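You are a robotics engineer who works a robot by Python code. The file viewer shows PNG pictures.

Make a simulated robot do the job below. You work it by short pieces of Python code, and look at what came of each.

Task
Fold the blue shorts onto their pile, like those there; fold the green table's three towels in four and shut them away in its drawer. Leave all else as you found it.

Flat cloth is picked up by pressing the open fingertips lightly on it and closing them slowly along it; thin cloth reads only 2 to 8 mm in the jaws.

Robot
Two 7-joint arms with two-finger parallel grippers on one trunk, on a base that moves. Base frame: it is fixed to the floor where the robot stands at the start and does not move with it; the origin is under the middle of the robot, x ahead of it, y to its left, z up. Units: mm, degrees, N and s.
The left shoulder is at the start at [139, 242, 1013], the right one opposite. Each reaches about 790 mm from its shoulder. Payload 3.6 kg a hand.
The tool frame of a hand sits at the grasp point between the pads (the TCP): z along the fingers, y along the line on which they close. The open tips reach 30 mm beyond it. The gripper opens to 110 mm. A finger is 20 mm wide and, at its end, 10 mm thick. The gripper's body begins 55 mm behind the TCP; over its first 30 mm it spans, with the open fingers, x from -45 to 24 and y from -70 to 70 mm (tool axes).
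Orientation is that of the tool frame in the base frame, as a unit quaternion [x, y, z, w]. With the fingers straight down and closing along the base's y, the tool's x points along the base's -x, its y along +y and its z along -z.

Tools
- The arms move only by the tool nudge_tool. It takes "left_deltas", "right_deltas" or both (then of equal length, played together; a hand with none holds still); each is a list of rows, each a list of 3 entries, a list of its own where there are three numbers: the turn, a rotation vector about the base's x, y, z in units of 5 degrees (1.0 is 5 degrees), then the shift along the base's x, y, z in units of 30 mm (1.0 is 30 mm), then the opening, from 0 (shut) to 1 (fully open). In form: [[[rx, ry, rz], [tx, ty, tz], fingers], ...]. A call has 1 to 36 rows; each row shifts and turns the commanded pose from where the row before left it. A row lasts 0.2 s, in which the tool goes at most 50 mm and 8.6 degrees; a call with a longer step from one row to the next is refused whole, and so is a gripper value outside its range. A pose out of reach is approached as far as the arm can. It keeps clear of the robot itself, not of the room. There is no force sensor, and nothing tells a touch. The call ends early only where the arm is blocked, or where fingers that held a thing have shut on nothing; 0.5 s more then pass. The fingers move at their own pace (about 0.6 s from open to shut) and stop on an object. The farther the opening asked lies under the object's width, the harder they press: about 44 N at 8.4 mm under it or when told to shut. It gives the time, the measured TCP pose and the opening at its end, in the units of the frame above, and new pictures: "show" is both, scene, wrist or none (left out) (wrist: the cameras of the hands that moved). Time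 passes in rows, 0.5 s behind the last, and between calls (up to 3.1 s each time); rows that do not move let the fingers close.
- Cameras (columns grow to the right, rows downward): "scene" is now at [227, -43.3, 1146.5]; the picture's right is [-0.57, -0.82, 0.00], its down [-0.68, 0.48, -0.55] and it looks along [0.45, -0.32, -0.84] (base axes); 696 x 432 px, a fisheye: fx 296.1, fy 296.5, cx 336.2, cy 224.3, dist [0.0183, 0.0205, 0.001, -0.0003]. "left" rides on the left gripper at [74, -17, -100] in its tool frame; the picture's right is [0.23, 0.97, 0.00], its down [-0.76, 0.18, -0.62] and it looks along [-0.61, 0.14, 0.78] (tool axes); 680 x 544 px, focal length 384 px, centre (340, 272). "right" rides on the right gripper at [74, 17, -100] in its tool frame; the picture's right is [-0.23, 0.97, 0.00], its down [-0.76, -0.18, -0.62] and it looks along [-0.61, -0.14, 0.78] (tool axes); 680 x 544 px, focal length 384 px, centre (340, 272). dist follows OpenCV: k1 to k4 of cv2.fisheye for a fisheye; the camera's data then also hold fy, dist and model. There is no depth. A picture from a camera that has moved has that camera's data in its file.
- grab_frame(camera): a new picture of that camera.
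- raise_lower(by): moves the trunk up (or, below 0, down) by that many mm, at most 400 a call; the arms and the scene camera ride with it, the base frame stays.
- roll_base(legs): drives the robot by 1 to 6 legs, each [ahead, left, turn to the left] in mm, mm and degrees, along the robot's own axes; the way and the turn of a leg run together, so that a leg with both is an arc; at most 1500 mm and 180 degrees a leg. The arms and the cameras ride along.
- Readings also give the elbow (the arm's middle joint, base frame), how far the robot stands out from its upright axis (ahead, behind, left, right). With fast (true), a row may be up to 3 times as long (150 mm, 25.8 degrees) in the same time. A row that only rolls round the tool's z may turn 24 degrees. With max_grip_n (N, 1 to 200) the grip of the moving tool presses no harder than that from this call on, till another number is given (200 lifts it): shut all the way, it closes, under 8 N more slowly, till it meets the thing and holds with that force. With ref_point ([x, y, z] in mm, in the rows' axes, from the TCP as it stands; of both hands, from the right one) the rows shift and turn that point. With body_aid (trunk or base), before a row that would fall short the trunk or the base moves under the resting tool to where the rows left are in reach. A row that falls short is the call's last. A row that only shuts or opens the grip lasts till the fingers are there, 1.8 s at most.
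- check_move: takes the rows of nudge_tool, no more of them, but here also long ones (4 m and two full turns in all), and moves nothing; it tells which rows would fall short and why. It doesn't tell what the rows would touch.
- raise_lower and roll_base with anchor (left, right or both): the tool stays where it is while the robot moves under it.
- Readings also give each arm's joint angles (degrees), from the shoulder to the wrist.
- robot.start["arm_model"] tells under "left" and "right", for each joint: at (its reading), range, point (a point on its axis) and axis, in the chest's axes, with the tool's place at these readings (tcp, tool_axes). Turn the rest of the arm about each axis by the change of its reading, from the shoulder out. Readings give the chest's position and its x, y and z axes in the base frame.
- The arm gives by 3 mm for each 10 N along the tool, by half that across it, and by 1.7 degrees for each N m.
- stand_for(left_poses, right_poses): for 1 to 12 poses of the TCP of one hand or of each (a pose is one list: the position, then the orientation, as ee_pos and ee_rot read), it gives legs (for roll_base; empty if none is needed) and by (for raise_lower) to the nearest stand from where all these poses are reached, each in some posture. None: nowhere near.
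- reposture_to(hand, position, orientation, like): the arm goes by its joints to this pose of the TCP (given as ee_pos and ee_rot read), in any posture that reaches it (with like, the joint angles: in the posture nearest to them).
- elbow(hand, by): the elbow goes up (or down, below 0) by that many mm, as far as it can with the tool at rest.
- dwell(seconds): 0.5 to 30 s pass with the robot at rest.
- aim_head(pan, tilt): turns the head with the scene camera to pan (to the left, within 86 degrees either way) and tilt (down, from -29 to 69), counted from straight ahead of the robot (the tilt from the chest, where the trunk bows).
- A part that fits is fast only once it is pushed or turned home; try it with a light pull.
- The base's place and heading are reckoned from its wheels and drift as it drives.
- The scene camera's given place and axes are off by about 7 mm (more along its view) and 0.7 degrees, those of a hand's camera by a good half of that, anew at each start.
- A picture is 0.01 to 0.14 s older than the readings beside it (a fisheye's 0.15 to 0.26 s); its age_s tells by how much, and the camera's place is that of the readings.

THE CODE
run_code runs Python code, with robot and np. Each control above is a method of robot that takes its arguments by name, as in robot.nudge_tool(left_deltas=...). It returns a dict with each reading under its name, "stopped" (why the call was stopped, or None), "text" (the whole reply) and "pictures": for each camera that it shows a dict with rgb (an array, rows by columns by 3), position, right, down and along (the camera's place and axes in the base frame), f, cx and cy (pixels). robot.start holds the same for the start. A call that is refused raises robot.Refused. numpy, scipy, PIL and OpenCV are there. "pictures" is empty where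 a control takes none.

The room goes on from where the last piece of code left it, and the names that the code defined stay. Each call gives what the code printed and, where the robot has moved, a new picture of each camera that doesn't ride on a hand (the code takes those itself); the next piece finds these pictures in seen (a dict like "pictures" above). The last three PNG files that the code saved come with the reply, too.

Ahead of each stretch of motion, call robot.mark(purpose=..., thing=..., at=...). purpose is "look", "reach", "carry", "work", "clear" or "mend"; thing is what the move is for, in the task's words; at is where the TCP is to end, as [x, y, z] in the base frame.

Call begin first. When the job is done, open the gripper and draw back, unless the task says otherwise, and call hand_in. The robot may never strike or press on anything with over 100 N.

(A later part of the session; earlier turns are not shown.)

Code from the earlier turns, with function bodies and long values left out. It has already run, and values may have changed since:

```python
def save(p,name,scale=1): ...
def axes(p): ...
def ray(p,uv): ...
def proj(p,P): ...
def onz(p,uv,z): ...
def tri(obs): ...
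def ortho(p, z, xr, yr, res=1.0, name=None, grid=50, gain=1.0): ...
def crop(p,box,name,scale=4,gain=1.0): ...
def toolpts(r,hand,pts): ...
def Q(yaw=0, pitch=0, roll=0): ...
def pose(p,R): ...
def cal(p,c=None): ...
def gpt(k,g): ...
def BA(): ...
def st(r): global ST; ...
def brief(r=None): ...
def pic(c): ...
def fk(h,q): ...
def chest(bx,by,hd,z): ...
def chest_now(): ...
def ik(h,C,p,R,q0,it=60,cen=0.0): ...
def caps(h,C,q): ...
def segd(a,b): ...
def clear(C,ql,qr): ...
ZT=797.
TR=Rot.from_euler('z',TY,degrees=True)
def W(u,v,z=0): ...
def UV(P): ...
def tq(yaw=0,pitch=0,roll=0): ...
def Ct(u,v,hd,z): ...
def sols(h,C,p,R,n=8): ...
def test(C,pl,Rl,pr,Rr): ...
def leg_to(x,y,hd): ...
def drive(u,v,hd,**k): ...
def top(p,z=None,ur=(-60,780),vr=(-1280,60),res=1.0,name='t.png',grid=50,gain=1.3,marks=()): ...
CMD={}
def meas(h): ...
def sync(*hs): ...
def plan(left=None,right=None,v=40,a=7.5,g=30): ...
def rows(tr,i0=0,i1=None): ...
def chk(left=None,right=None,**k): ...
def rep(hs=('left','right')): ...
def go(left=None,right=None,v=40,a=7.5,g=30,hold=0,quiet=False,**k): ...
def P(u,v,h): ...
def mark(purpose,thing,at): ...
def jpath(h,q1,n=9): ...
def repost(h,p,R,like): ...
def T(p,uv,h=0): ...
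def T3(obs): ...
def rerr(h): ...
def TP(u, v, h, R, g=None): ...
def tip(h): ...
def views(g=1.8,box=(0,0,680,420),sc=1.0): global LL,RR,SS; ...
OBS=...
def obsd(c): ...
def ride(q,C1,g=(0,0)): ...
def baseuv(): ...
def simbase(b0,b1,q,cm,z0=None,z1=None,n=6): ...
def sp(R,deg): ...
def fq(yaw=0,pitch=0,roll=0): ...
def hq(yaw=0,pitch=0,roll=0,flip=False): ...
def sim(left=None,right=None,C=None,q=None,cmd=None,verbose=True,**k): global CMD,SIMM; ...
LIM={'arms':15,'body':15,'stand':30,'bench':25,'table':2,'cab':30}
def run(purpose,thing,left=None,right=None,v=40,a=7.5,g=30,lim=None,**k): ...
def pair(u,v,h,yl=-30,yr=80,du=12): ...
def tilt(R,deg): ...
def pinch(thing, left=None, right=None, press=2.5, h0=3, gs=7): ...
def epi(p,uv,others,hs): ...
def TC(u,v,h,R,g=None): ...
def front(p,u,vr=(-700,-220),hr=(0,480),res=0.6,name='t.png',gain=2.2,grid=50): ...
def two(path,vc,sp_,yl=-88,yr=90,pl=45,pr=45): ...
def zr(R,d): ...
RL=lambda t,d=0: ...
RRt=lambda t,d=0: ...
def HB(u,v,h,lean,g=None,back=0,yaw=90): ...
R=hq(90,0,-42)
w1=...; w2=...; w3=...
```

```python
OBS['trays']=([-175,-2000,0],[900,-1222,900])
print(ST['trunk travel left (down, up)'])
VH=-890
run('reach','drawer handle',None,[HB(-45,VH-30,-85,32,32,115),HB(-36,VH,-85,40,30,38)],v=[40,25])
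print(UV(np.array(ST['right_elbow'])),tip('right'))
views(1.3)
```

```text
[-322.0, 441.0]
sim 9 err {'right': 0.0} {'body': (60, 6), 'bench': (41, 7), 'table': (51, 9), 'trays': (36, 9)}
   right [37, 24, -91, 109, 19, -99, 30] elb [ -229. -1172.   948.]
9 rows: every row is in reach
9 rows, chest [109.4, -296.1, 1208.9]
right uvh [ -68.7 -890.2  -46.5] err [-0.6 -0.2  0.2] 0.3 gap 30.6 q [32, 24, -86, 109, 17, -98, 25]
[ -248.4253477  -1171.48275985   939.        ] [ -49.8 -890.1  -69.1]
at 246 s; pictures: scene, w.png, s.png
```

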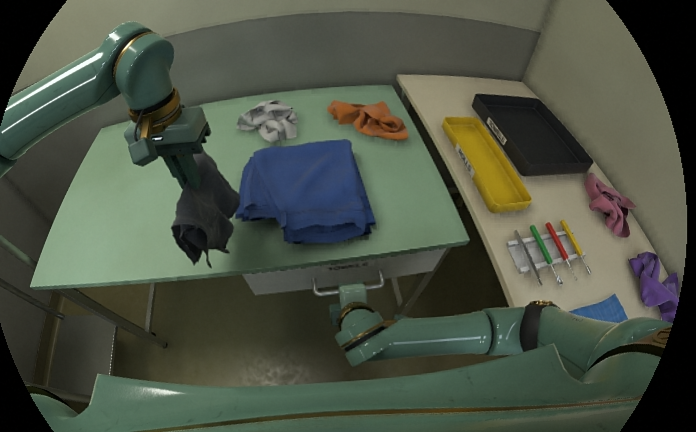

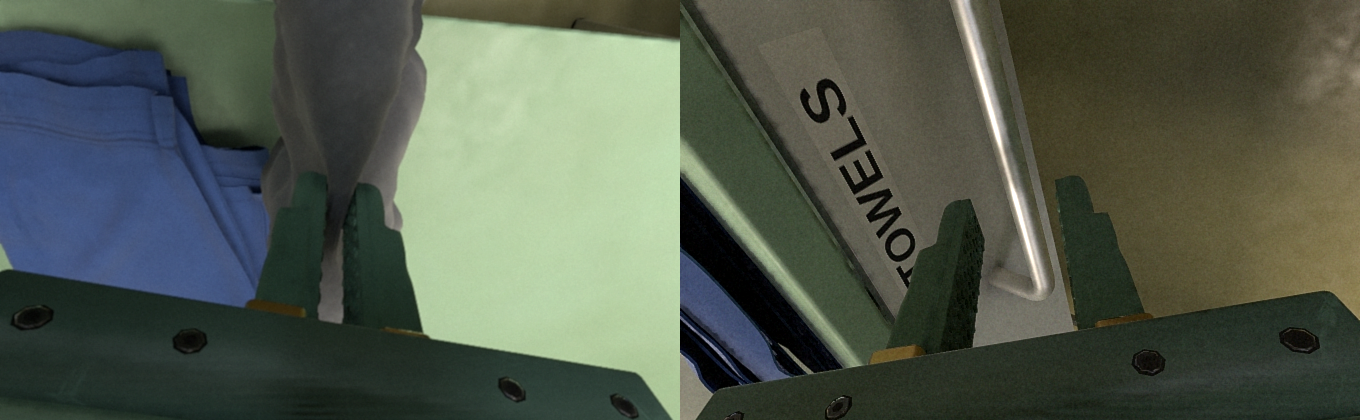

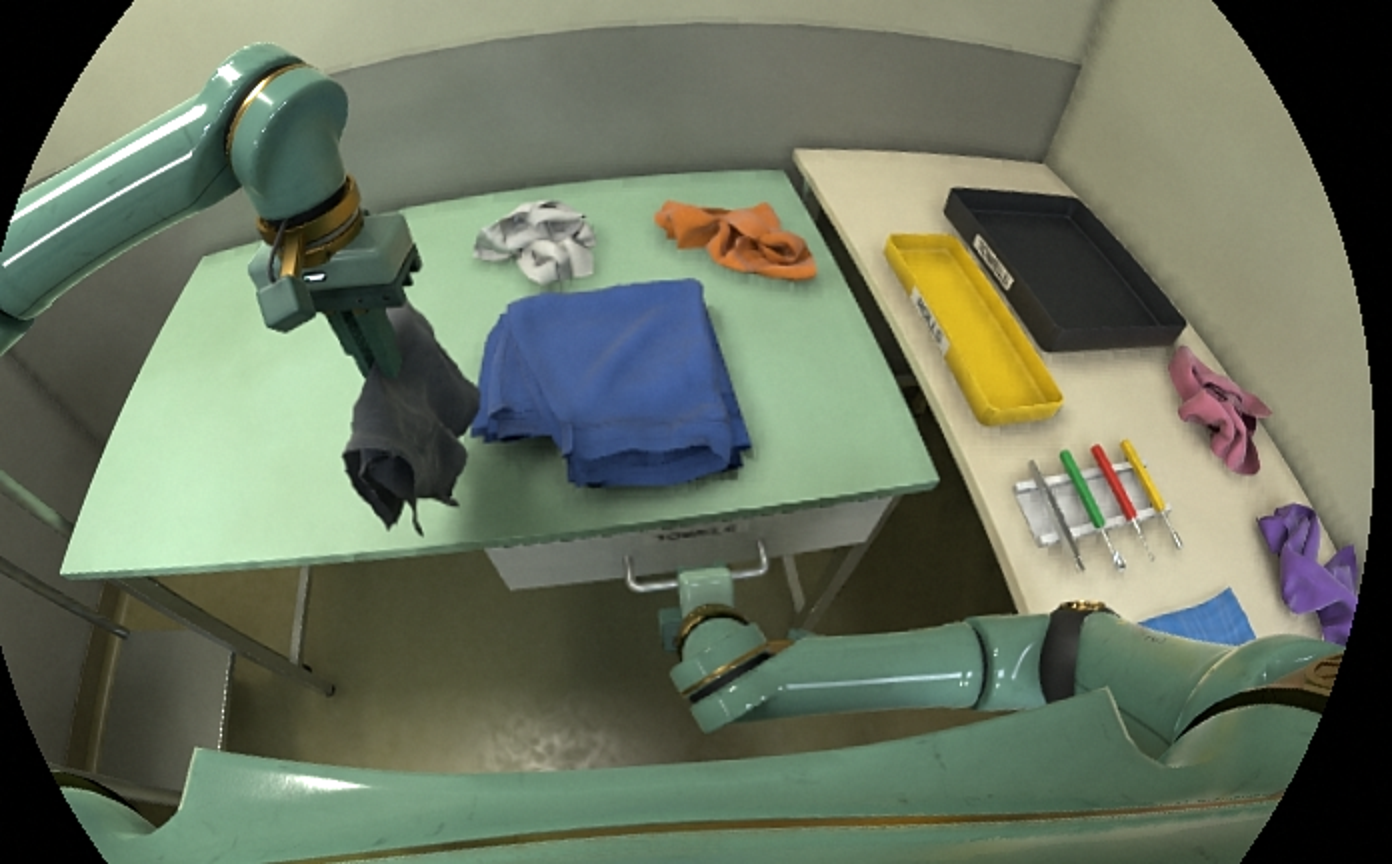

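```python
print(proj(cal(RR),np.array([P(-36,v,-85) for v in(-950,-930,-890,-850,-825)])).round())
print(T3([(SS,(316.5,293)),(RR,(362,290))]),T3([(SS,(313.5,278.5)),(RR,(316,277))]))
```

```text
[[289.  25.]
 [306.  89.]
 [332. 188.]
 [352. 262.]
 [361. 299.]]
(array([ -31.3, -823.4,  -91.8]), [0.4, 0.4]) (array([   5.8, -820. ,  -91.6]), [0.3, 0.3])
at 246 s; pictures: none, as the robot has not moved
```

```python
run('reach','drawer handle',None,[HB(-35,VH,-86.5,40,28,0),(None,None,0)],v=20,g=20,hold=1)
print(ST['right_finger_gap'],rerr('right'))
if 5<ST['right_finger_gap']<15:
    run('work','drawer',None,[HB(-60,VH,-86.5,38),HB(-110,VH,-86.5,28),HB(-190,VH,-86.5,10)],v=[10,22,25],lim={'bench':12})
    print(UV(np.array(ST['right_elbow'])),tip('right'))
views(1.3)
```

```text
sim 4 err {'right': 0.0} {'body': (85, 0), 'bench': (35, 0), 'table': (19, 4), 'trays': (44, 2)}
   right [34, 22, -86, 99, 14, -89, 23] elb [ -239. -1160.   939.]
4 rows: every row is in reach
5 rows, chest [109.5, -296.0, 1209.1]
right uvh [ -43.  -890.6  -76.6] err [-0.2 -0.6  0.7] 0.4 gap 11.7 q [35, 22, -88, 100, 15, -90, 25]
11.7 [-0.34 -0.06  0.16]
sim 8 err {'right': 0.0} {'body': (51, 8), 'bench': (19, 8), 'table': (19, 0), 'trays': (42, 0)}
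   right [22, 25, -79, 115, 45, -111, 23] elb [ -296. -1170.   922.]
8 rows: every row is in reach
8 rows, chest [109.4, -296.3, 1208.6]
right uvh [-191.7 -891.6  -72.7] err [ 0.3 -1.6  2. ] 0.9 gap 11.7 q [24, 25, -82, 116, 46, -111, 26]
[ -285.75340496 -1173.11252724   925.1       ] [-186.3 -891.8 -101.8]
at 250 s; pictures: scene, w.png, s.png
```

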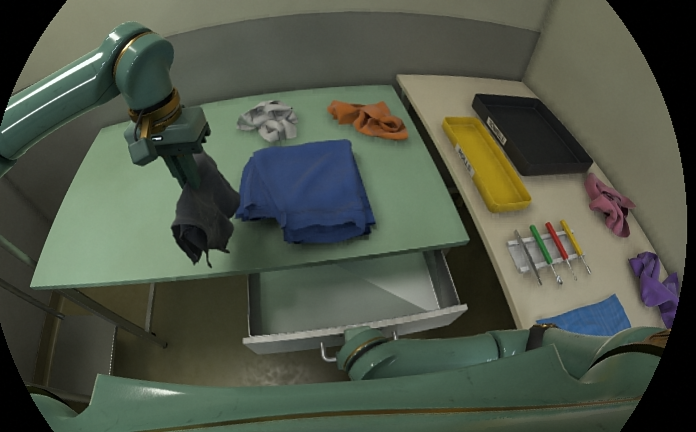

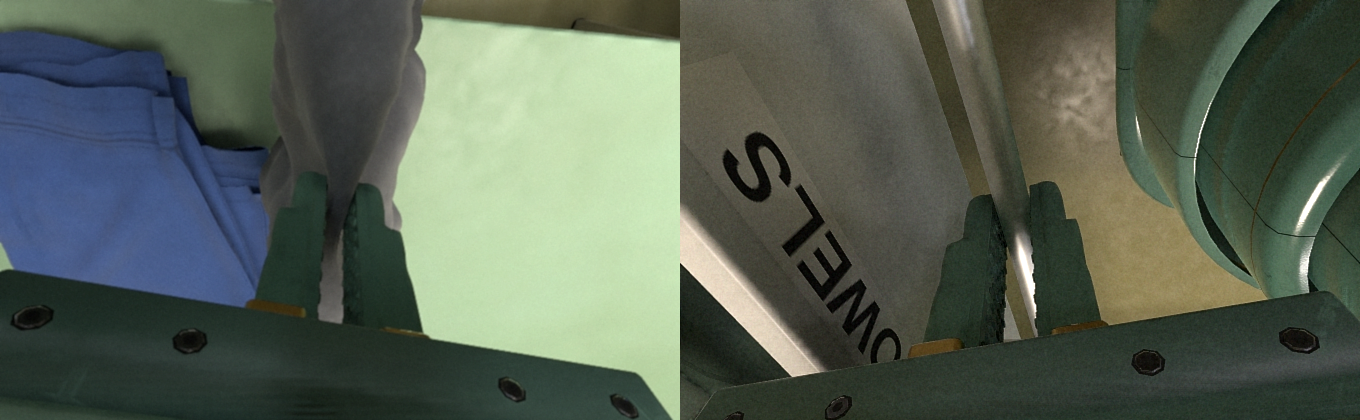

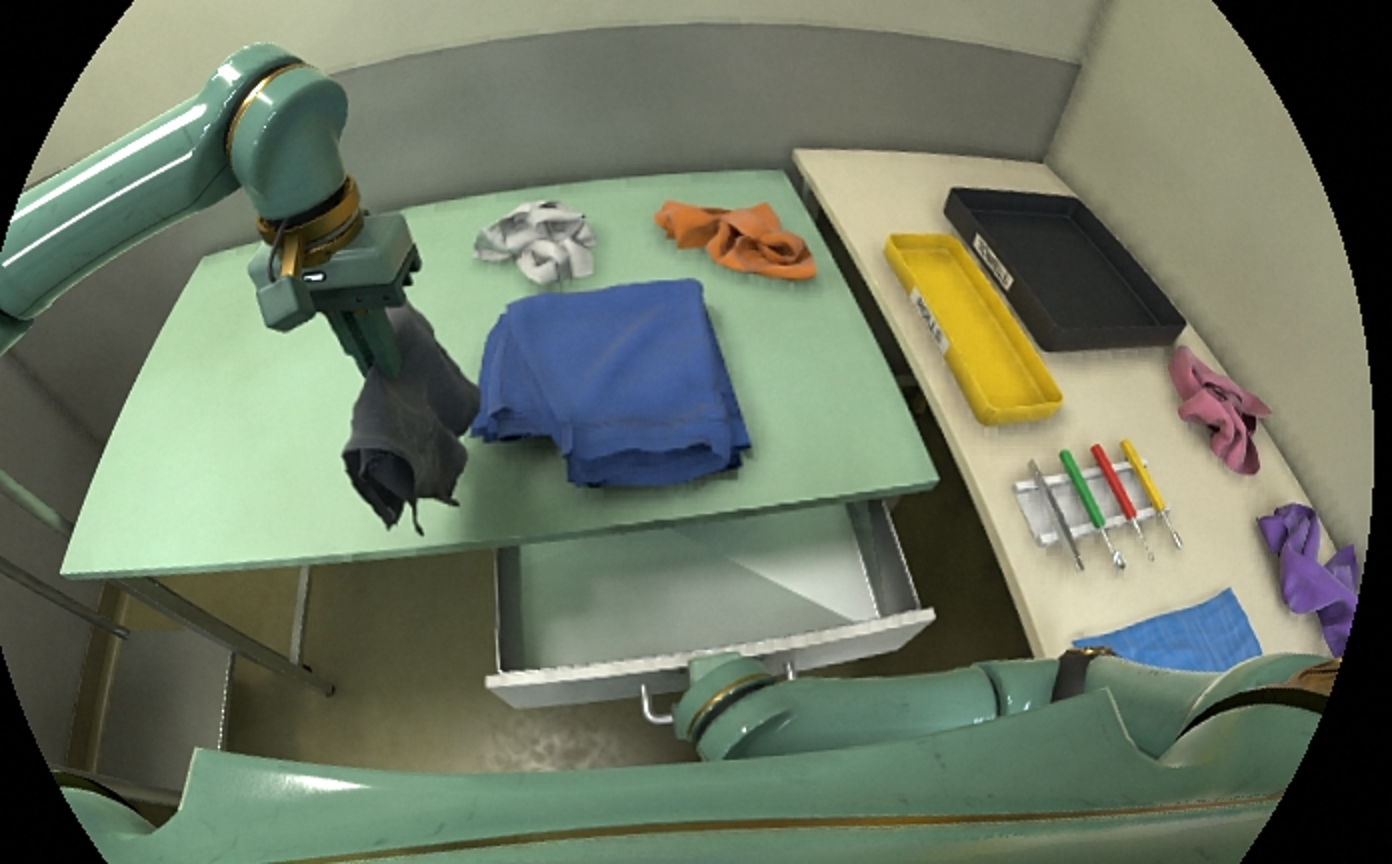

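```python
run('work','drawer',None,[HB(-254,VH-2,-85,8)],v=20,lim={'bench':10,'body':0})
print(UV(np.array(ST['right_elbow'])),tip('right'),rerr('right'))
views(1.3)
top(SS,ZT-22,(-300,100),(-1200,-600),0.6,'t.png',gain=1.1)
```

```text
sim 4 err {'right': 0.0} {'body': (1, 4), 'bench': (14, 4), 'trays': (72, 0)}
   right [17, 27, -85, 120, 42, -114, 31] elb [ -322. -1179.   919.]
4 rows: right hand would fall short: row 3, 4 (row 3: the arm would meet the robot's body; short by 8.0 mm and 0.0 degrees; the last pose is in reach with the trunk moved by 50.0 mm; with body_aid the robot looks for a place from which the rows are in reach)
Traceback (most recent call last):
  File "code100", line 1, in <module>
    run('work','drawer',None,[HB(-254,VH-2,-85,8)],v=20,lim={'bench':10,'body':0})
    ~~~^^^^^^^^^^^^^^^^^^^^^^^^^^^^^^^^^^^^^^^^^^^^^^^^^^^^^^^^^^^^^^^^^^^^^^^^^^^
  File "code44", line 28, in run
    if 'short' in chk(left,right,v=v,a=a,g=g)['text']: raise RuntimeError('not moved, out of reach')
                                                       ^^^^^^^^^^^^^^^^^^^^^^^^^^^^^^^^^^^^^^^^^^^^^
RuntimeError: not moved, out of reach
at 250 s; pictures: scene
```

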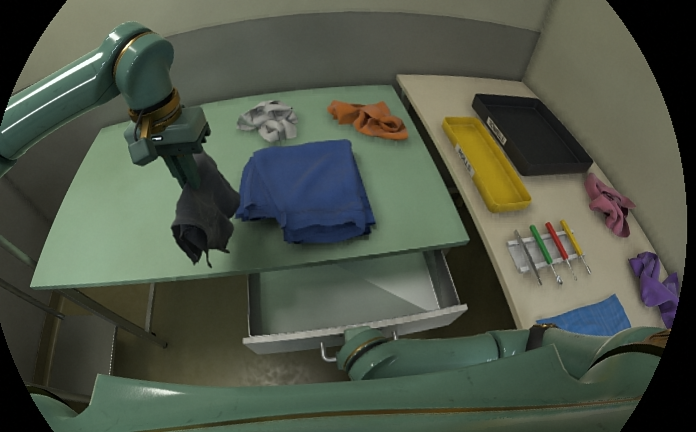

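```python
mark('work','drawer',HB(-254,VH-2,-85,8)[0])
r=st(robot.raise_lower(by=60,anchor='both')); print(r['stopped'],r['chest position'],r['chest axes']); 
g0={h:CMD[h][2] for h in CMD}; sync(); print(g0,{h:CMD[h][2] for h in CMD})
for h in CMD: CMD[h][2]=g0[h]
print(tip('right'),tip('left'))
run('work','drawer',None,[HB(-254,VH-2,-85,9)],v=20,lim={'bench':10,'body':0})
print(UV(np.array(ST['right_elbow'])),tip('right'),rerr('right'))
views(1.3)
top(SS,ZT-22,(-300,100),(-1200,-600),0.6,'t.png',gain=1.1)
```

```text
None [93.9, -297.0, 1267.0] [[0.9955, 0.0413, -0.0855], [-0.0415, 0.9991, 0.0002], [0.0854, 0.0034, 0.9963]]
{'left': np.float64(0.0), 'right': np.float64(0.0)} {'left': np.float64(0.0), 'right': np.float64(0.0)}
[-186.4 -892.4 -101.5] [  44.  -641.3  229.5]
sim 4 err {'right': 0.0} {'body': (7, 4), 'bench': (73, 4), 'trays': (102, 0)}
   right [17, 25, -87, 107, 34, -98, 24] elb [ -328. -1171.   977.]
4 rows: every row is in reach
4 rows, chest [93.5, -297.6, 1267.0]
right uvh [-256.3 -892.6  -72.8] err [-0.5 -0.6  0.3] 0.6 gap 11.7 q [17, 25, -88, 107, 34, -99, 25]
[ -325.65551407 -1170.17455371   977.2       ] [-251.6 -892.9 -102. ] [-0.54 -0.31  0.15]
at 253 s; pictures: scene, w.png, s.png, t.png
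```

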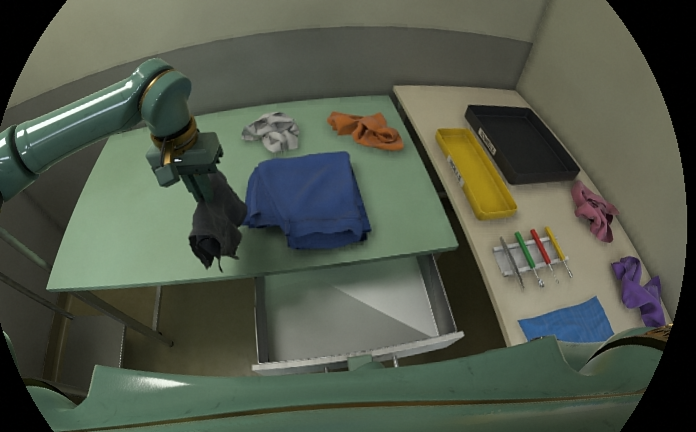

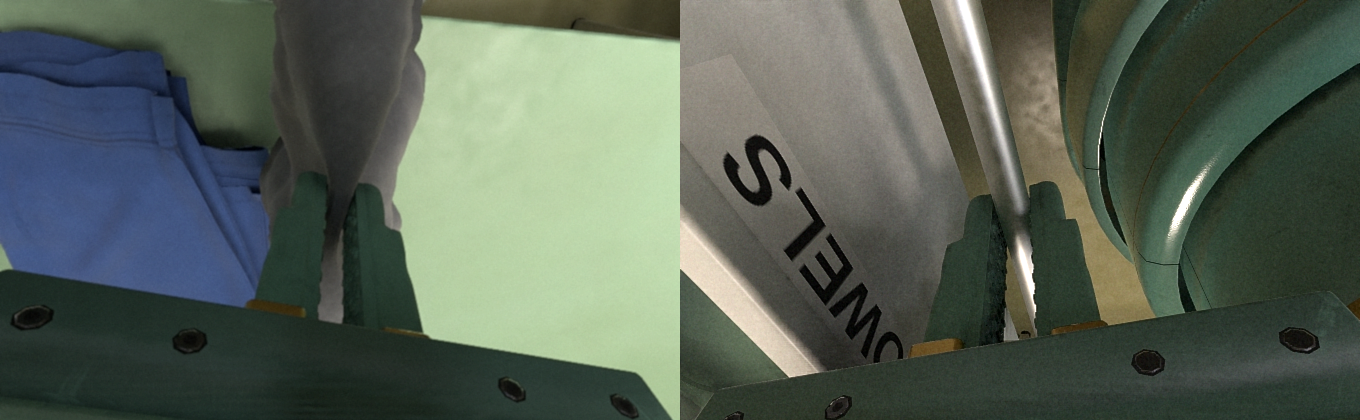

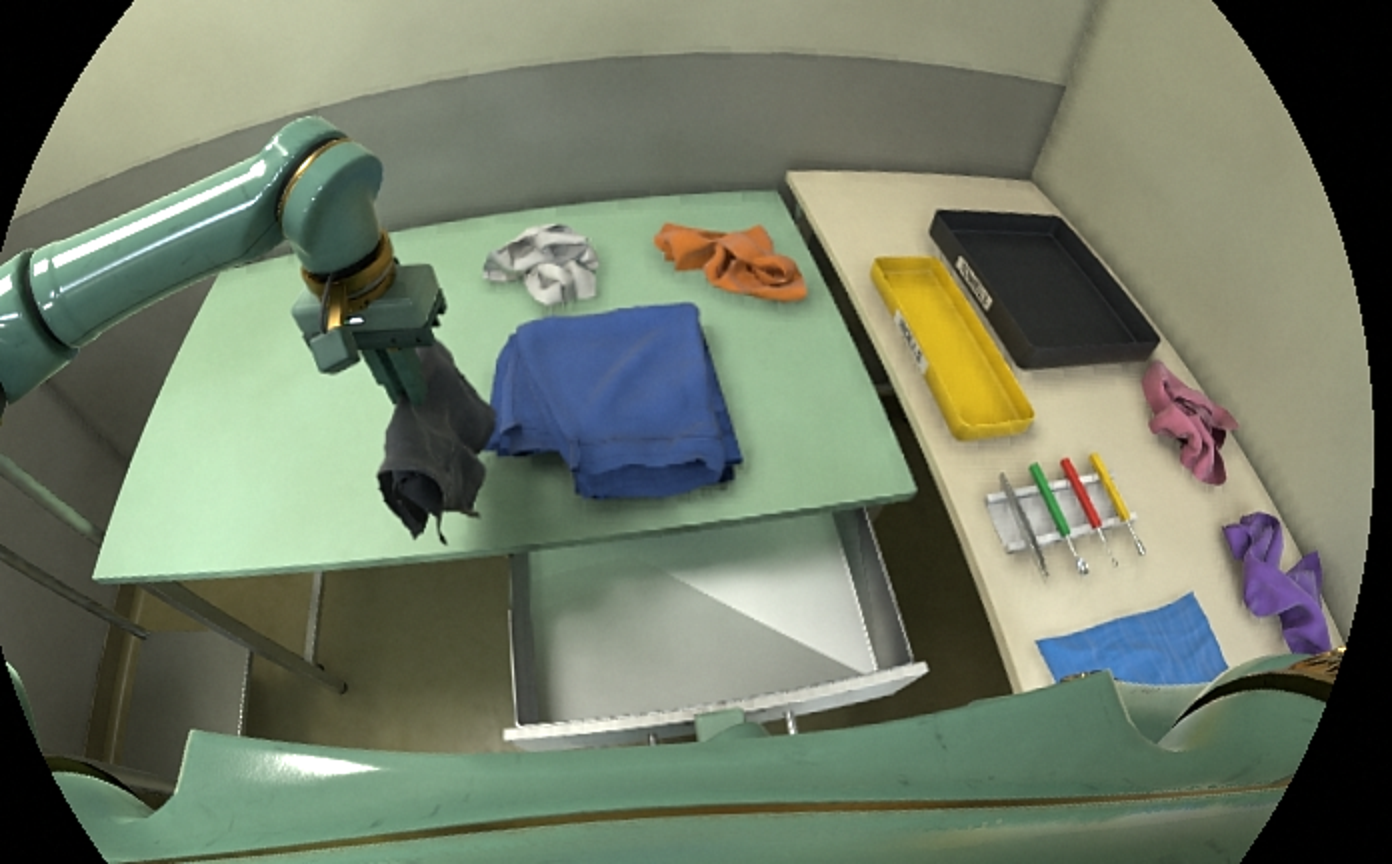

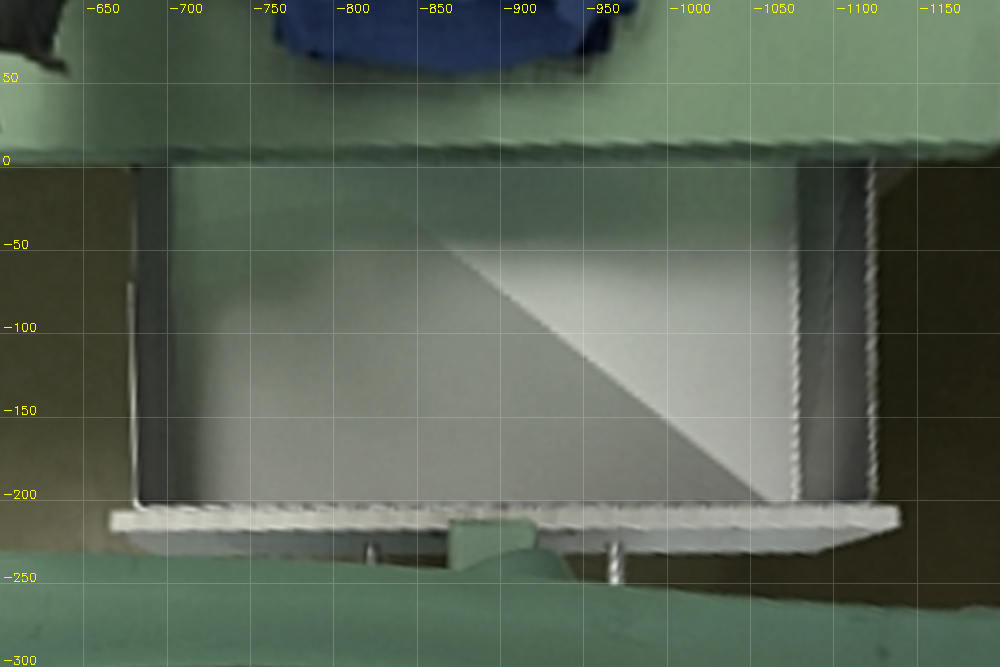

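```python
OBS['drawerfront']=([-222,-1142,655],[-203,-664,777])
wr=[(None,None,28),HB(-250,VH-4,-85,6,30,45),TC(-215,-930,20,hq(90,0,-3),30),TC(-130,-1100,140,hq(90,8),34),TC(-60,-1230,190,hq(90,12),34)]
wl=[(None,None,None),(None,None,None),TC(-10,-650,230,hq(-5,0)),TC(-85,-760,205,hq(0,0,-3)),TC(-102,-1000,150,hq(0,0,-10))]
sim(wl,wr); print(chk(wl,wr)['text'])
wl2=wl+[TC(-102,-1060,10,hq(0,0,-15)),TC(-102,-900,-115,hq(0,0,-35))]
sim(wl2,wr); print(chk(wl2,wr)['text'])
```

```text
sim 17 err {'left': 0.0, 'right': 0.0} {'body': (7, 0), 'bench': (73, 1), 'trays': (78, 14), 'drawerfront': (-11, 0)}
   left [88, -11, -103, 88, -122, 81, -99] elb [ -65. -682. 1225.]
   right [41, 78, -41, 110, 122, -102, -35] elb [ -335. -1367.  1212.]
17 rows: every row is in reach
every row is in reach
sim 26 err {'left': 0.0, 'right': 0.0} {'arms': (115, 19), 'body': (7, 0), 'bench': (73, 1), 'table': (54, 25), 'trays': (74, 14), 'drawerfront': (-11, 0)}
   left [50, 13, -109, 73, -130, 25, -108] elb [-144. -549. 1039.]
   right [43, 78, -43, 110, 122, -101, -35] elb [ -334. -1367.  1214.]
26 rows: every row is in reach
every row is in reach
at 253 s; pictures: scene
```

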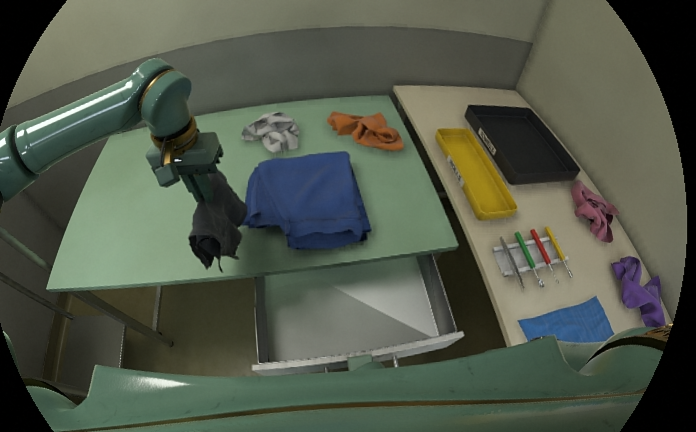

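```python
wr=[(None,None,26),TC(-255,-895,-58,hq(90,0,-5),26),TC(-250,-920,0,hq(90,0,-1),28),TC(-140,-1100,140,hq(90,8),34),TC(-60,-1230,190,hq(90,12),34)]
run('carry','grey towel',wl,wr,v=[20,25,30,40,36],lim={'body':0})
views(1.5); print(tip('left'),tip('right'))
```

```text
sim 19 err {'left': 0.0, 'right': 0.0} {'body': (7, 0), 'bench': (73, 1), 'trays': (79, 16), 'drawerfront': (-11, 0)}
   left [89, -11, -103, 88, -121, 80, -99] elb [ -65. -682. 1227.]
   right [43, 78, -43, 110, 122, -101, -35] elb [ -334. -1367.  1214.]
19 rows: right hand would fall short: row 5 (row 5: the arm would meet the robot's body; short by 28.0 mm and 1.0 degrees; another posture of the arm reaches the last pose; with body_aid the robot looks for a place from which the rows are in reach)
Traceback (most recent call last):
  File "code103", line 2, in <module>
    run('carry','grey towel',wl,wr,v=[20,25,30,40,36],lim={'body':0})
    ~~~^^^^^^^^^^^^^^^^^^^^^^^^^^^^^^^^^^^^^^^^^^^^^^^^^^^^^^^^^^^^^^
  File "code44", line 28, in run
    if 'short' in chk(left,right,v=v,a=a,g=g)['text']: raise RuntimeError('not moved, out of reach')
                                                       ^^^^^^^^^^^^^^^^^^^^^^^^^^^^^^^^^^^^^^^^^^^^^
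RuntimeError: not moved, out of reach
at 253 s; pictures: scene
```

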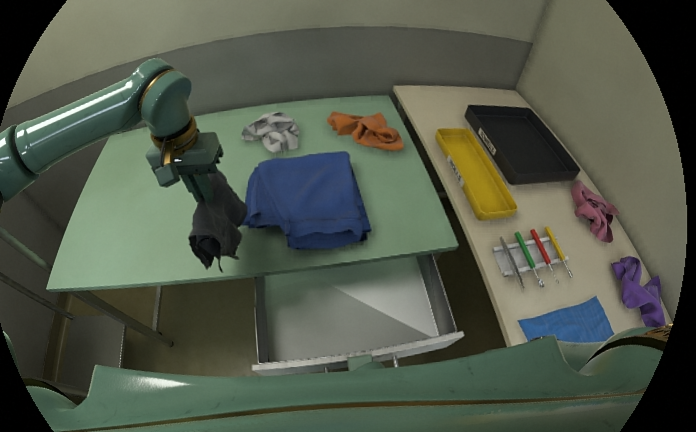

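```python
wr=[(None,None,26),TC(-254,-903,-58,hq(90,3,0),26),TC(-250,-950,-2,hq(90,8,10),28),TC(-140,-1100,130,hq(90,10,5),34),TC(-60,-1230,190,hq(90,12),34)]
run('carry','grey towel',wl,wr,v=[20,25,30,40,36],lim={'body':0})
views(1.5); print(tip('left'),tip('right'))
```

```text
sim 18 err {'left': 0.0, 'right': 0.0} {'body': (7, 0), 'bench': (73, 1), 'trays': (75, 15), 'drawerfront': (-11, 0)}
   left [89, -11, -103, 88, -121, 81, -99] elb [ -65. -682. 1227.]
   right [48, 79, -50, 110, 122, -99, -36] elb [ -334. -1368.  1221.]
18 rows: every row is in reach
18 rows, chest [93.4, -296.6, 1268.6]
left uvh [-102.5 -994.7  179.4] err [-0.5  0.2  0.3] 0.2 gap 8.8 q [77, -9, -93, 88, -138, 96, -108]
right uvh [  -61.5 -1234.4   216.6] err [-1.5  1.7 -2.3] 0.8 gap 34.7 q [48, 80, -50, 110, 122, -98, -36]
[-102.5 -999.8  150.4] [  -61.7 -1228.1   185.8]
at 257 s; pictures: scene, w.png, s.png
```

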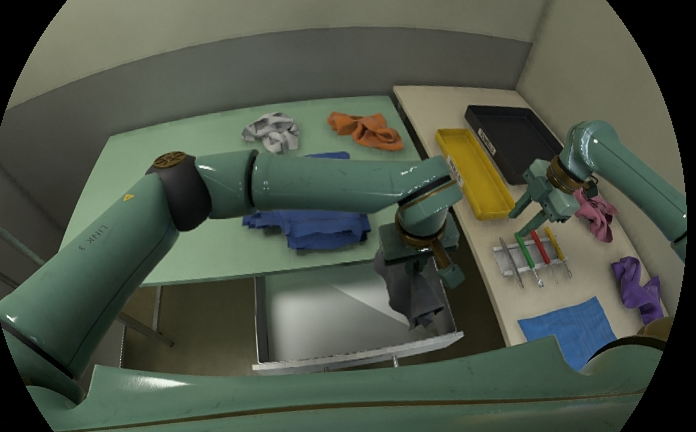

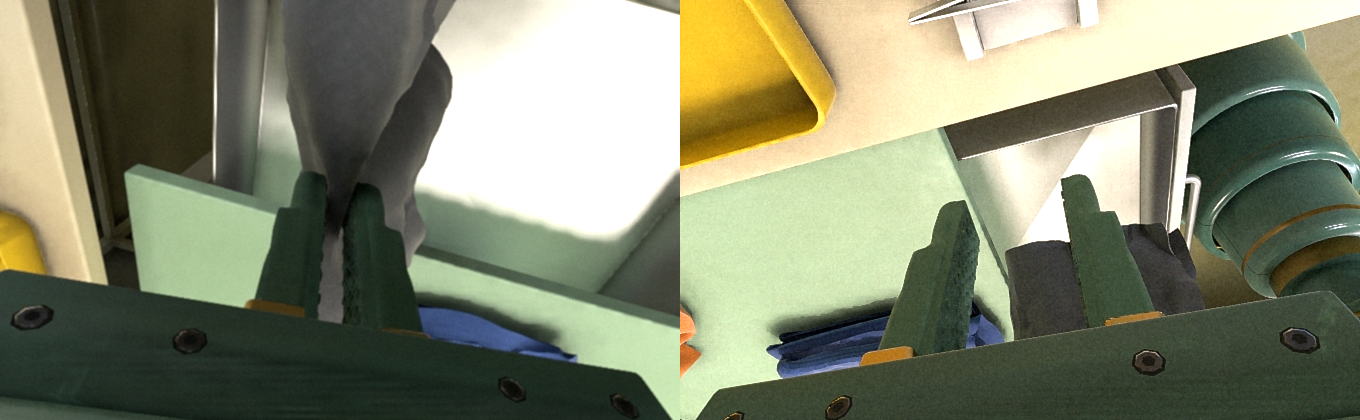

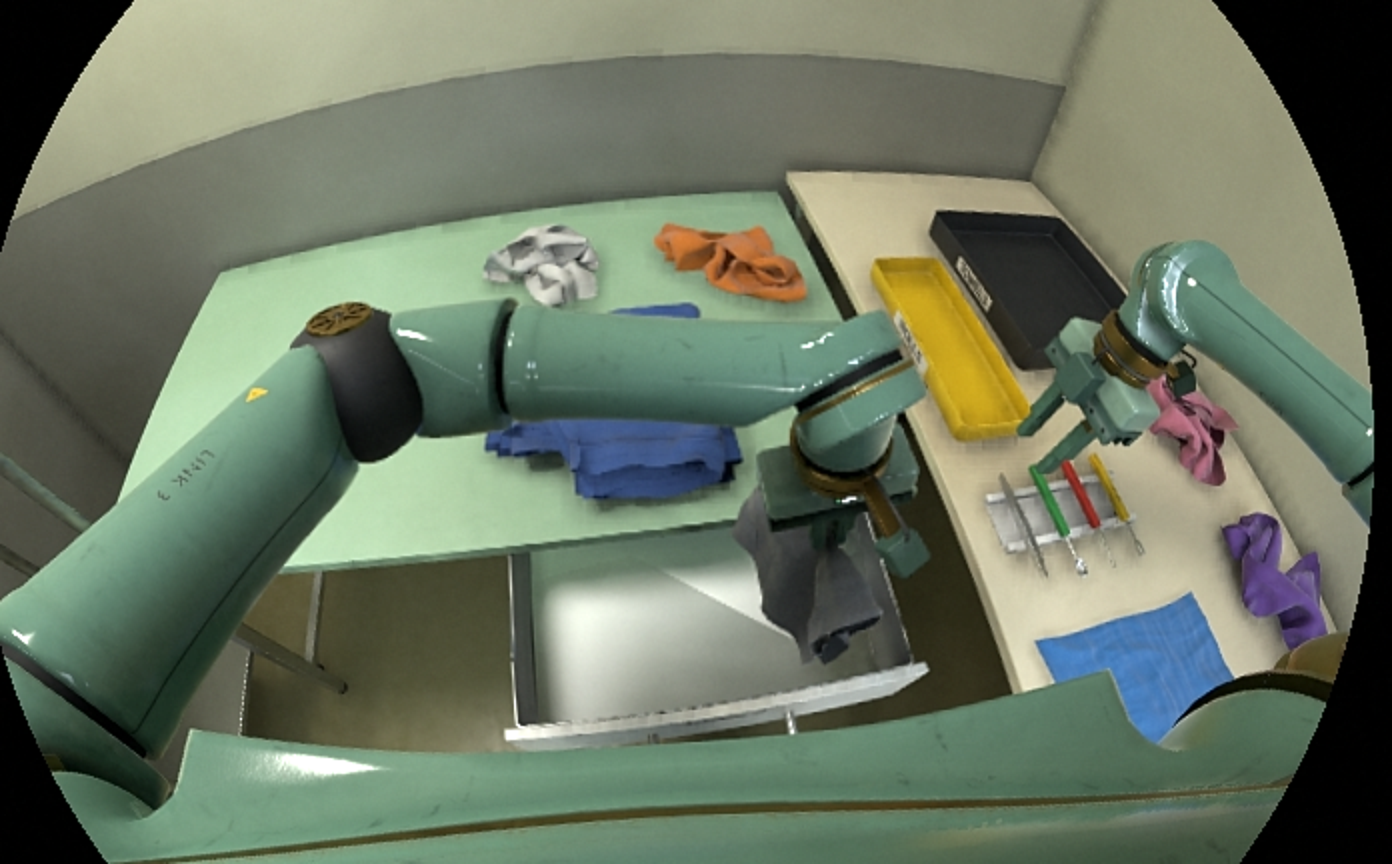

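```python
crop(RR,(240,20,680,360),'c1.png',3,1.1); crop(SS,(350,220,480,360),'c2.png',7,1.8); crop(LL,(100,0,680,340),'c3.png',2,1.1)
for h in(0,15,30): print(h,T(RR,[(326,250),(385,241),(445,226),(497,229),(515,270)],h).tolist(),T(SS,[(369,266),(383,305),(403,330),(414,331),(440,308)],h).tolist())
for h in(-120,-130,-140): print(h,'floor right edge',T(LL,[(265,30),(252,180)],h).tolist(),T(SS,[(418,260),(438,333)],h).tolist(),'front',T(RR,[(460,125),(461,220)],h).tolist())
for h in(-22,-30,-40): print(h,'wall top',T(LL,[(215,10),(213,180)],h).tolist(),T(SS,[(433,255),(456,330)],h).tolist(),T(RR,[(278,160),(485,107)],h).tolist())
```

```text
0 [[-8.7, -1015.0], [-75.5, -1009.6], [-142.1, -1013.4], [-198.6, -991.5], [-226.8, -908.7]] [[-14.4, -950.9], [-113.5, -963.3], [-177.0, -994.6], [-183.8, -1017.9], [-144.3, -1090.5]]
15 [[-12.3, -1030.6], [-75.8, -1025.5], [-139.0, -1029.1], [-192.6, -1008.3], [-219.4, -929.7]] [[-21.5, -948.0], [-118.2, -960.1], [-180.1, -990.5], [-186.8, -1013.3], [-148.3, -1084.2]]
30 [[-15.9, -1046.2], [-76.0, -1041.4], [-135.9, -1044.8], [-186.7, -1025.1], [-212.1, -950.6]] [[-28.7, -945.0], [-122.9, -956.8], [-183.3, -986.5], [-189.8, -1008.7], [-152.2, -1077.8]]
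-120 floor right edge [[-108.6, -1120.8], [43.3, -1119.3]] [[39.3, -1119.2], [-178.2, -1116.8]] front [[-188.9, -1052.5], [-190.9, -893.4]]
-130 floor right edge [[-107.1, -1124.0], [48.6, -1122.5]] [[44.0, -1123.2], [-176.5, -1120.7]] front [[-191.5, -1046.0], [-193.5, -883.0]]
-140 floor right edge [[-105.5, -1127.2], [54.0, -1125.7]] [[48.7, -1127.1], [-174.7, -1124.6]] front [[-194.1, -1039.5], [-196.2, -872.7]]
-22 wall top [[-126.6, -1125.4], [2.1, -1123.3]] [[0.7, -1124.2], [-198.2, -1123.3]] [[7.7, -1126.7], [-185.1, -1128.0]]
-30 wall top [[-125.5, -1128.9], [6.6, -1126.8]] [[4.5, -1127.9], [-196.8, -1127.0]] [[9.9, -1121.8], [-187.7, -1123.1]]
-40 wall top [[-124.0, -1133.4], [12.3, -1131.2]] [[9.3, -1132.5], [-195.1, -1131.6]] [[12.7, -1115.6], [-191.0, -1117.0]]
at 257 s; pictures: c1.png, c2.png, c3.png
```

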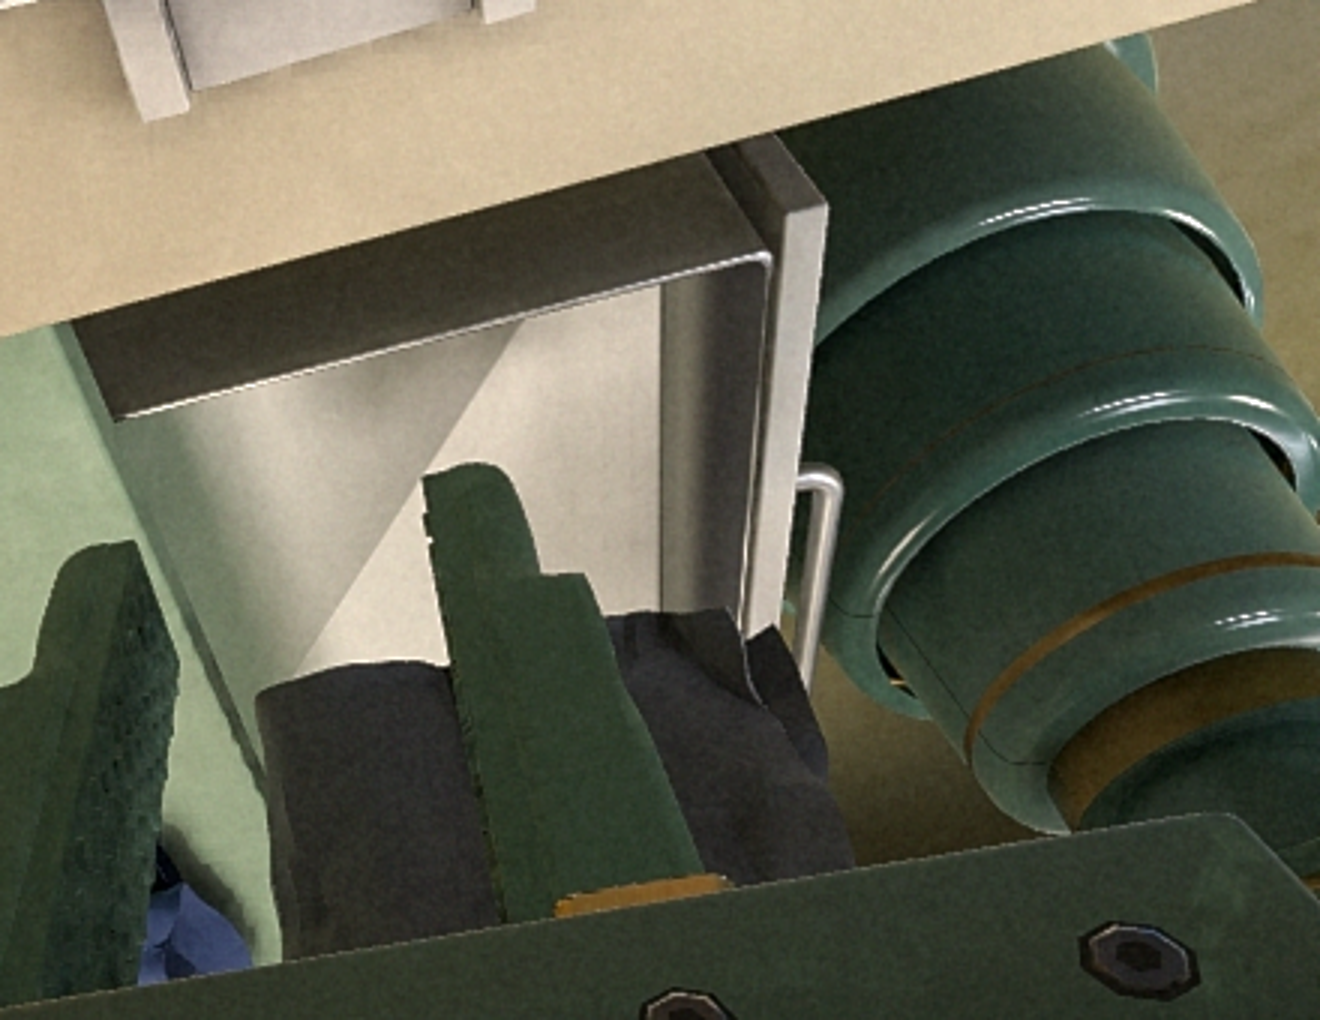

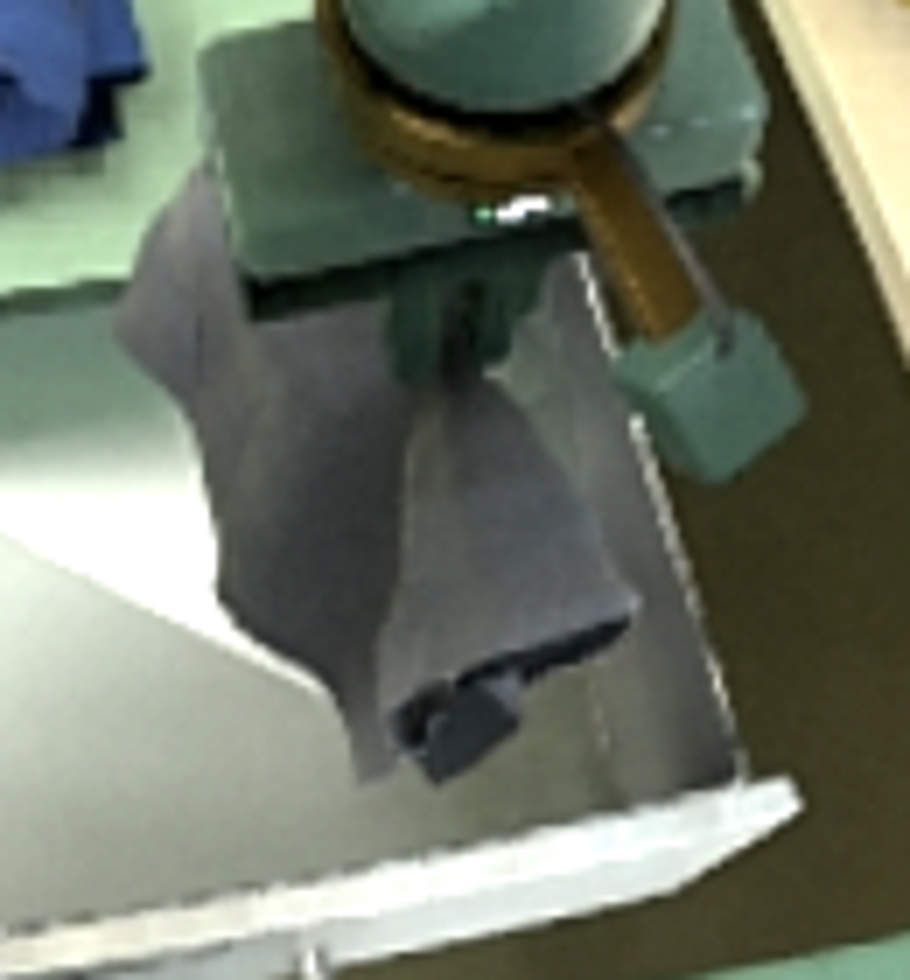

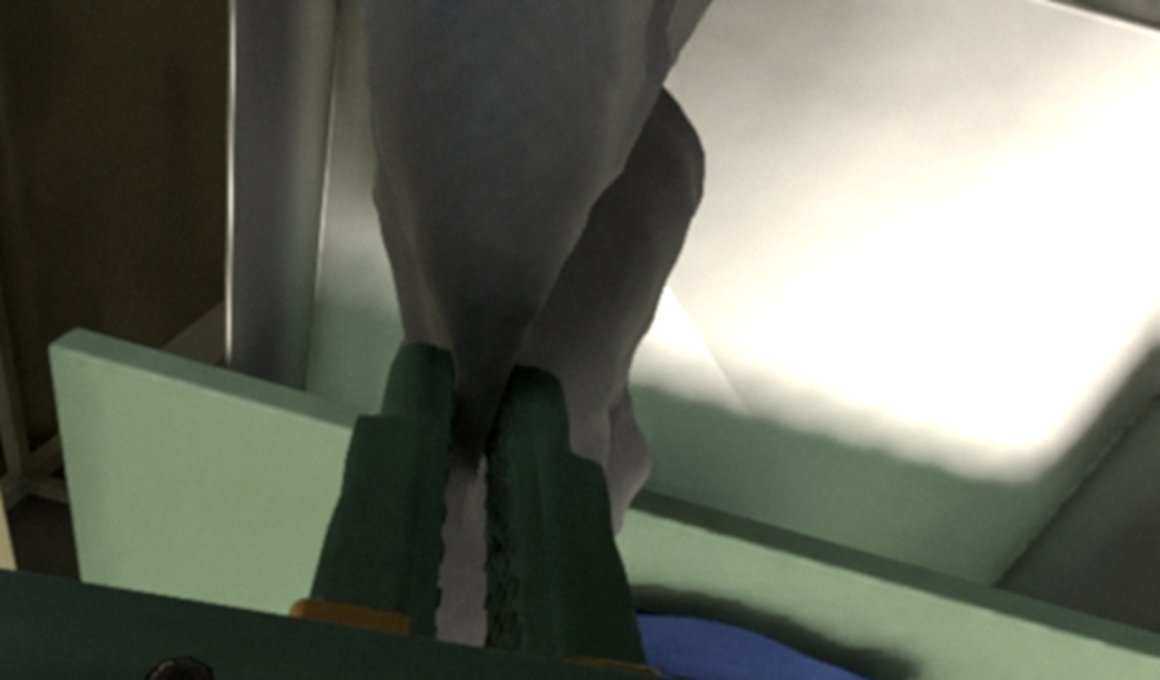

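```python
OBS['drawerfront']=([-220,-1142,655],[-195,-664,777]); OBS['dleft']=([-200,-682,655],[0,-677,775]); OBS['dright']=([-200,-1128,655],[0,-1122,775]); OBS['dfloor']=([-200,-1128,640],[0,-677,645])
LIM.update(drawerfront=0,dleft=6,dright=6,dfloor=0)
wl=[TC(-98,-1068,105,hq(0,0,-12)),TC(-97,-1084,22,hq(0,0,-15)),TC(-95,-1055,-6,hq(0,0,-22)),TC(-90,-1000,-45,hq(0,0,-32))]
run('carry','grey towel',wl,None,v=[32,26,16,18])
views(1.2); crop(SS,(280,220,480,370),'s.png',6,1.6)
```

```text
sim 13 err {'left': 54.2} {'arms': (93, 3), 'bench': (94, 7), 'table': (47, 13), 'trays': (81, 0), 'drawerfront': (62, 13), 'dright': (54, 8), 'dfloor': (101, 13)}
   left [57, -1, -106, 71, -133, 40, -103] elb [-121. -627. 1068.]
13 rows: left hand would fall short: row 5, 6 (row 5: joint 2 at its end (1 is at the shoulder); short by 19.0 mm and 1.0 degrees; another posture of the arm reaches the last pose; with body_aid the robot looks for a place from which the rows are in reach)
Traceback (most recent call last):
  File "code106", line 4, in <module>
    run('carry','grey towel',wl,None,v=[32,26,16,18])
    ~~~^^^^^^^^^^^^^^^^^^^^^^^^^^^^^^^^^^^^^^^^^^^^^^
  File "code44", line 28, in run
    if 'short' in chk(left,right,v=v,a=a,g=g)['text']: raise RuntimeError('not moved, out of reach')
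                                                       ^^^^^^^^^^^^^^^^^^^^^^^^^^^^^^^^^^^^^^^^^^^^^
RuntimeError: not moved, out of reach
at 260 s; pictures: scene
```

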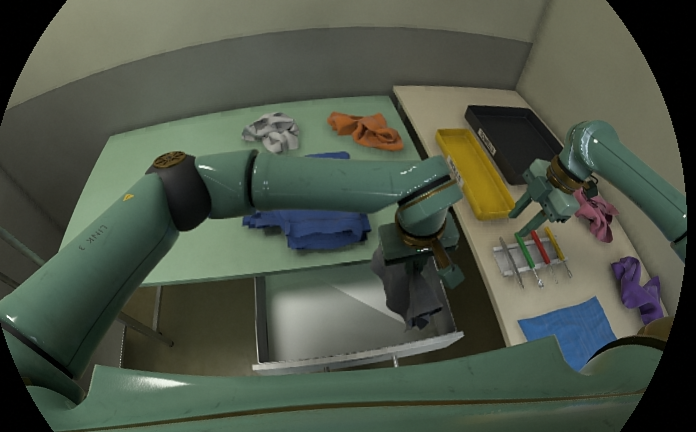

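```python
wl=[TC(-98,-1058,105,hq(0,0,-21)),TC(-97,-1072,22,hq(0,0,-27)),TC(-95,-1046,-6,hq(0,0,-30)),TC(-90,-995,-45,hq(0,0,-36))]
run('carry','grey towel',wl,None,v=[32,26,16,18])
views(1.2); crop(SS,(280,220,480,370),'s.png',6,1.6)
```

```text
sim 12 err {'left': 0.0} {'arms': (114, 3), 'bench': (112, 6), 'table': (46, 12), 'trays': (81, 0), 'drawerfront': (57, 12), 'dright': (59, 6), 'dfloor': (101, 12)}
   left [56, 2, -106, 73, -132, 35, -103] elb [-123. -611. 1063.]
12 rows: every row is in reach
12 rows, chest [93.5, -297.0, 1269.0]
left uvh [ -89.9 -976.7  -21. ] err [0.1 1.  0.1] 0.3 gap 8.8 q [45, 3, -90, 73, -141, 46, -118]
at 263 s; pictures: scene, w.png, s.png
```

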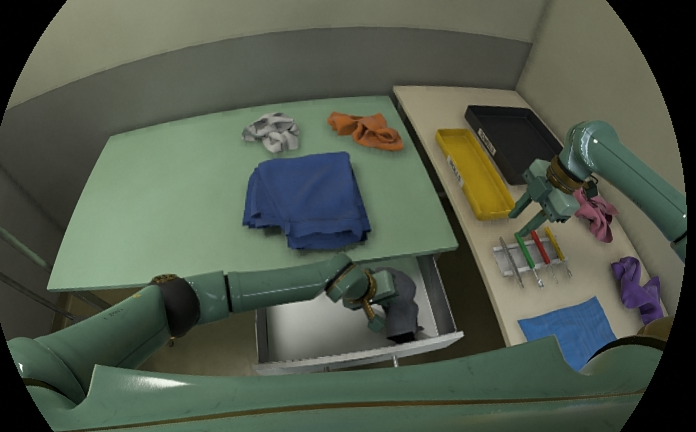

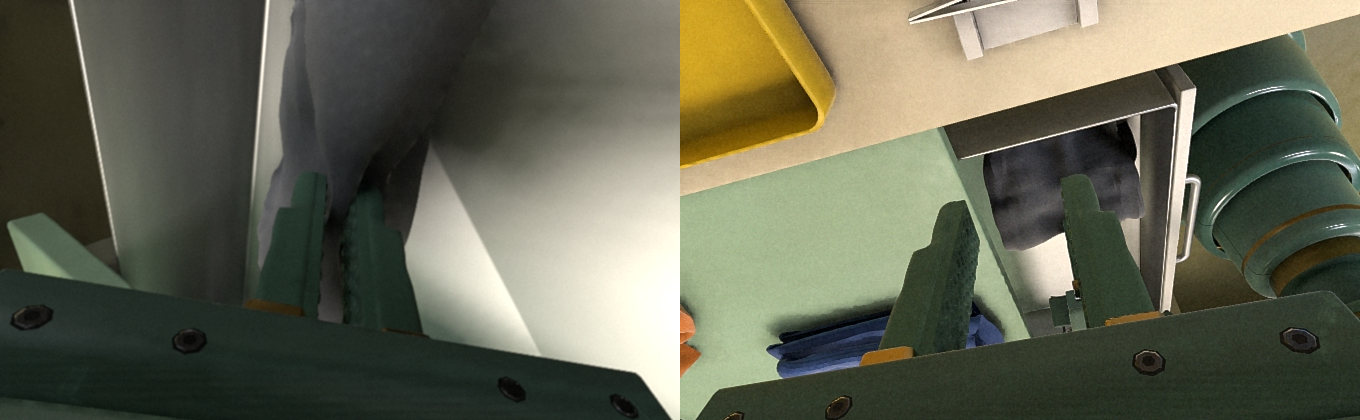

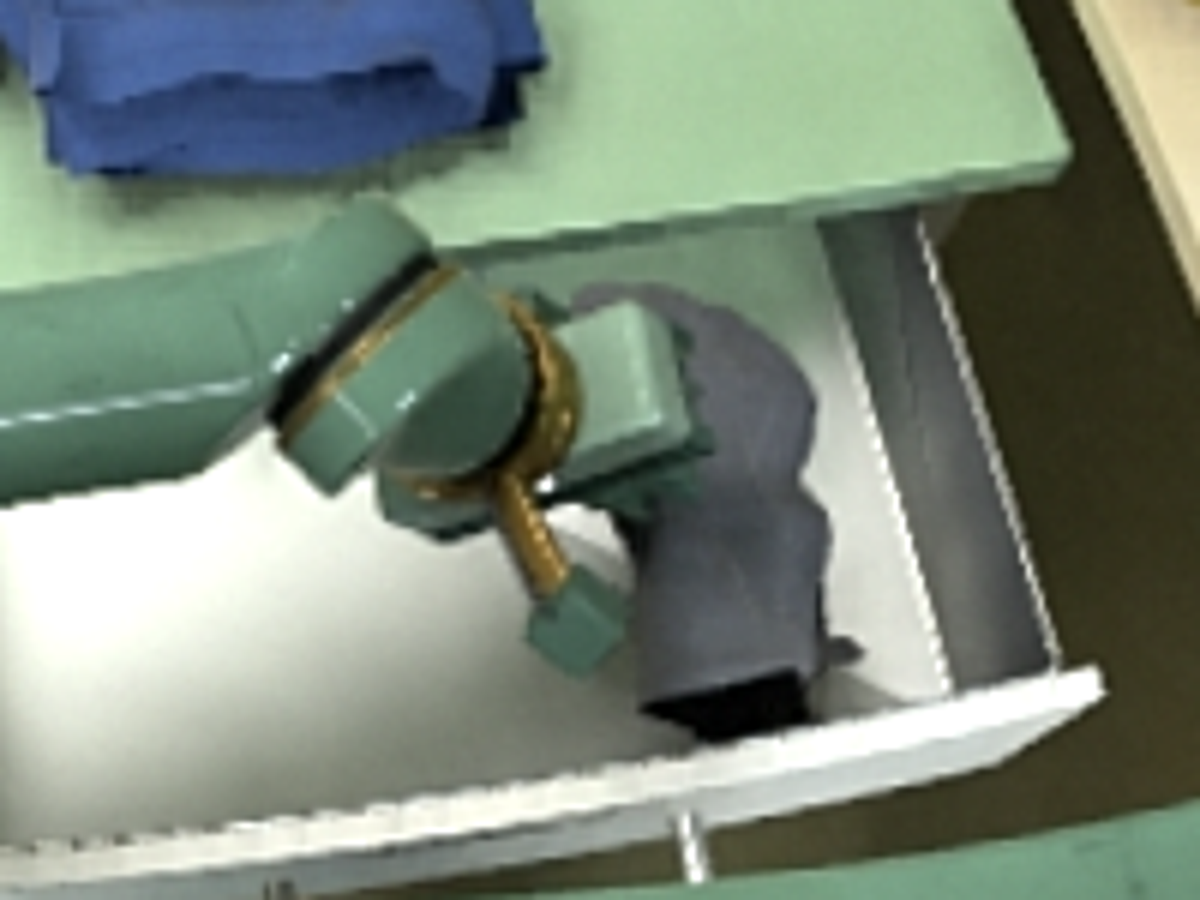

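```python
wl=[TC(-87,-950,-75,hq(0,0,-42)),TC(-84,-915,-108,hq(0,0,-47))]
run('carry','grey towel',wl,None,v=[18,14])
views(1.2); crop(SS,(280,220,480,370),'s.png',6,1.6); crop(RR,(240,60,540,330),'c1.png',3.5,1.6); print(tip('left'))
```

```text
sim 7 err {'left': 0.0} {'table': (36, 7), 'trays': (81, 0), 'drawerfront': (0, 7), 'dleft': (49, 7), 'dright': (118, 0), 'dfloor': (36, 7)}
   left [41, 13, -96, 65, -89, 19, -158] elb [-173. -545. 1017.]
7 rows: every row is in reach
7 rows, chest [93.3, -296.8, 1269.0]
left uvh [ -83.5 -892.7  -87.4] err [0.5 0.7 0.5] 0.2 gap 8.8 q [37, 14, -87, 65, -99, 25, -159]
[ -83.6 -914.2 -107.6]
at 265 s; pictures: scene, w.png, s.png, c1.png
```

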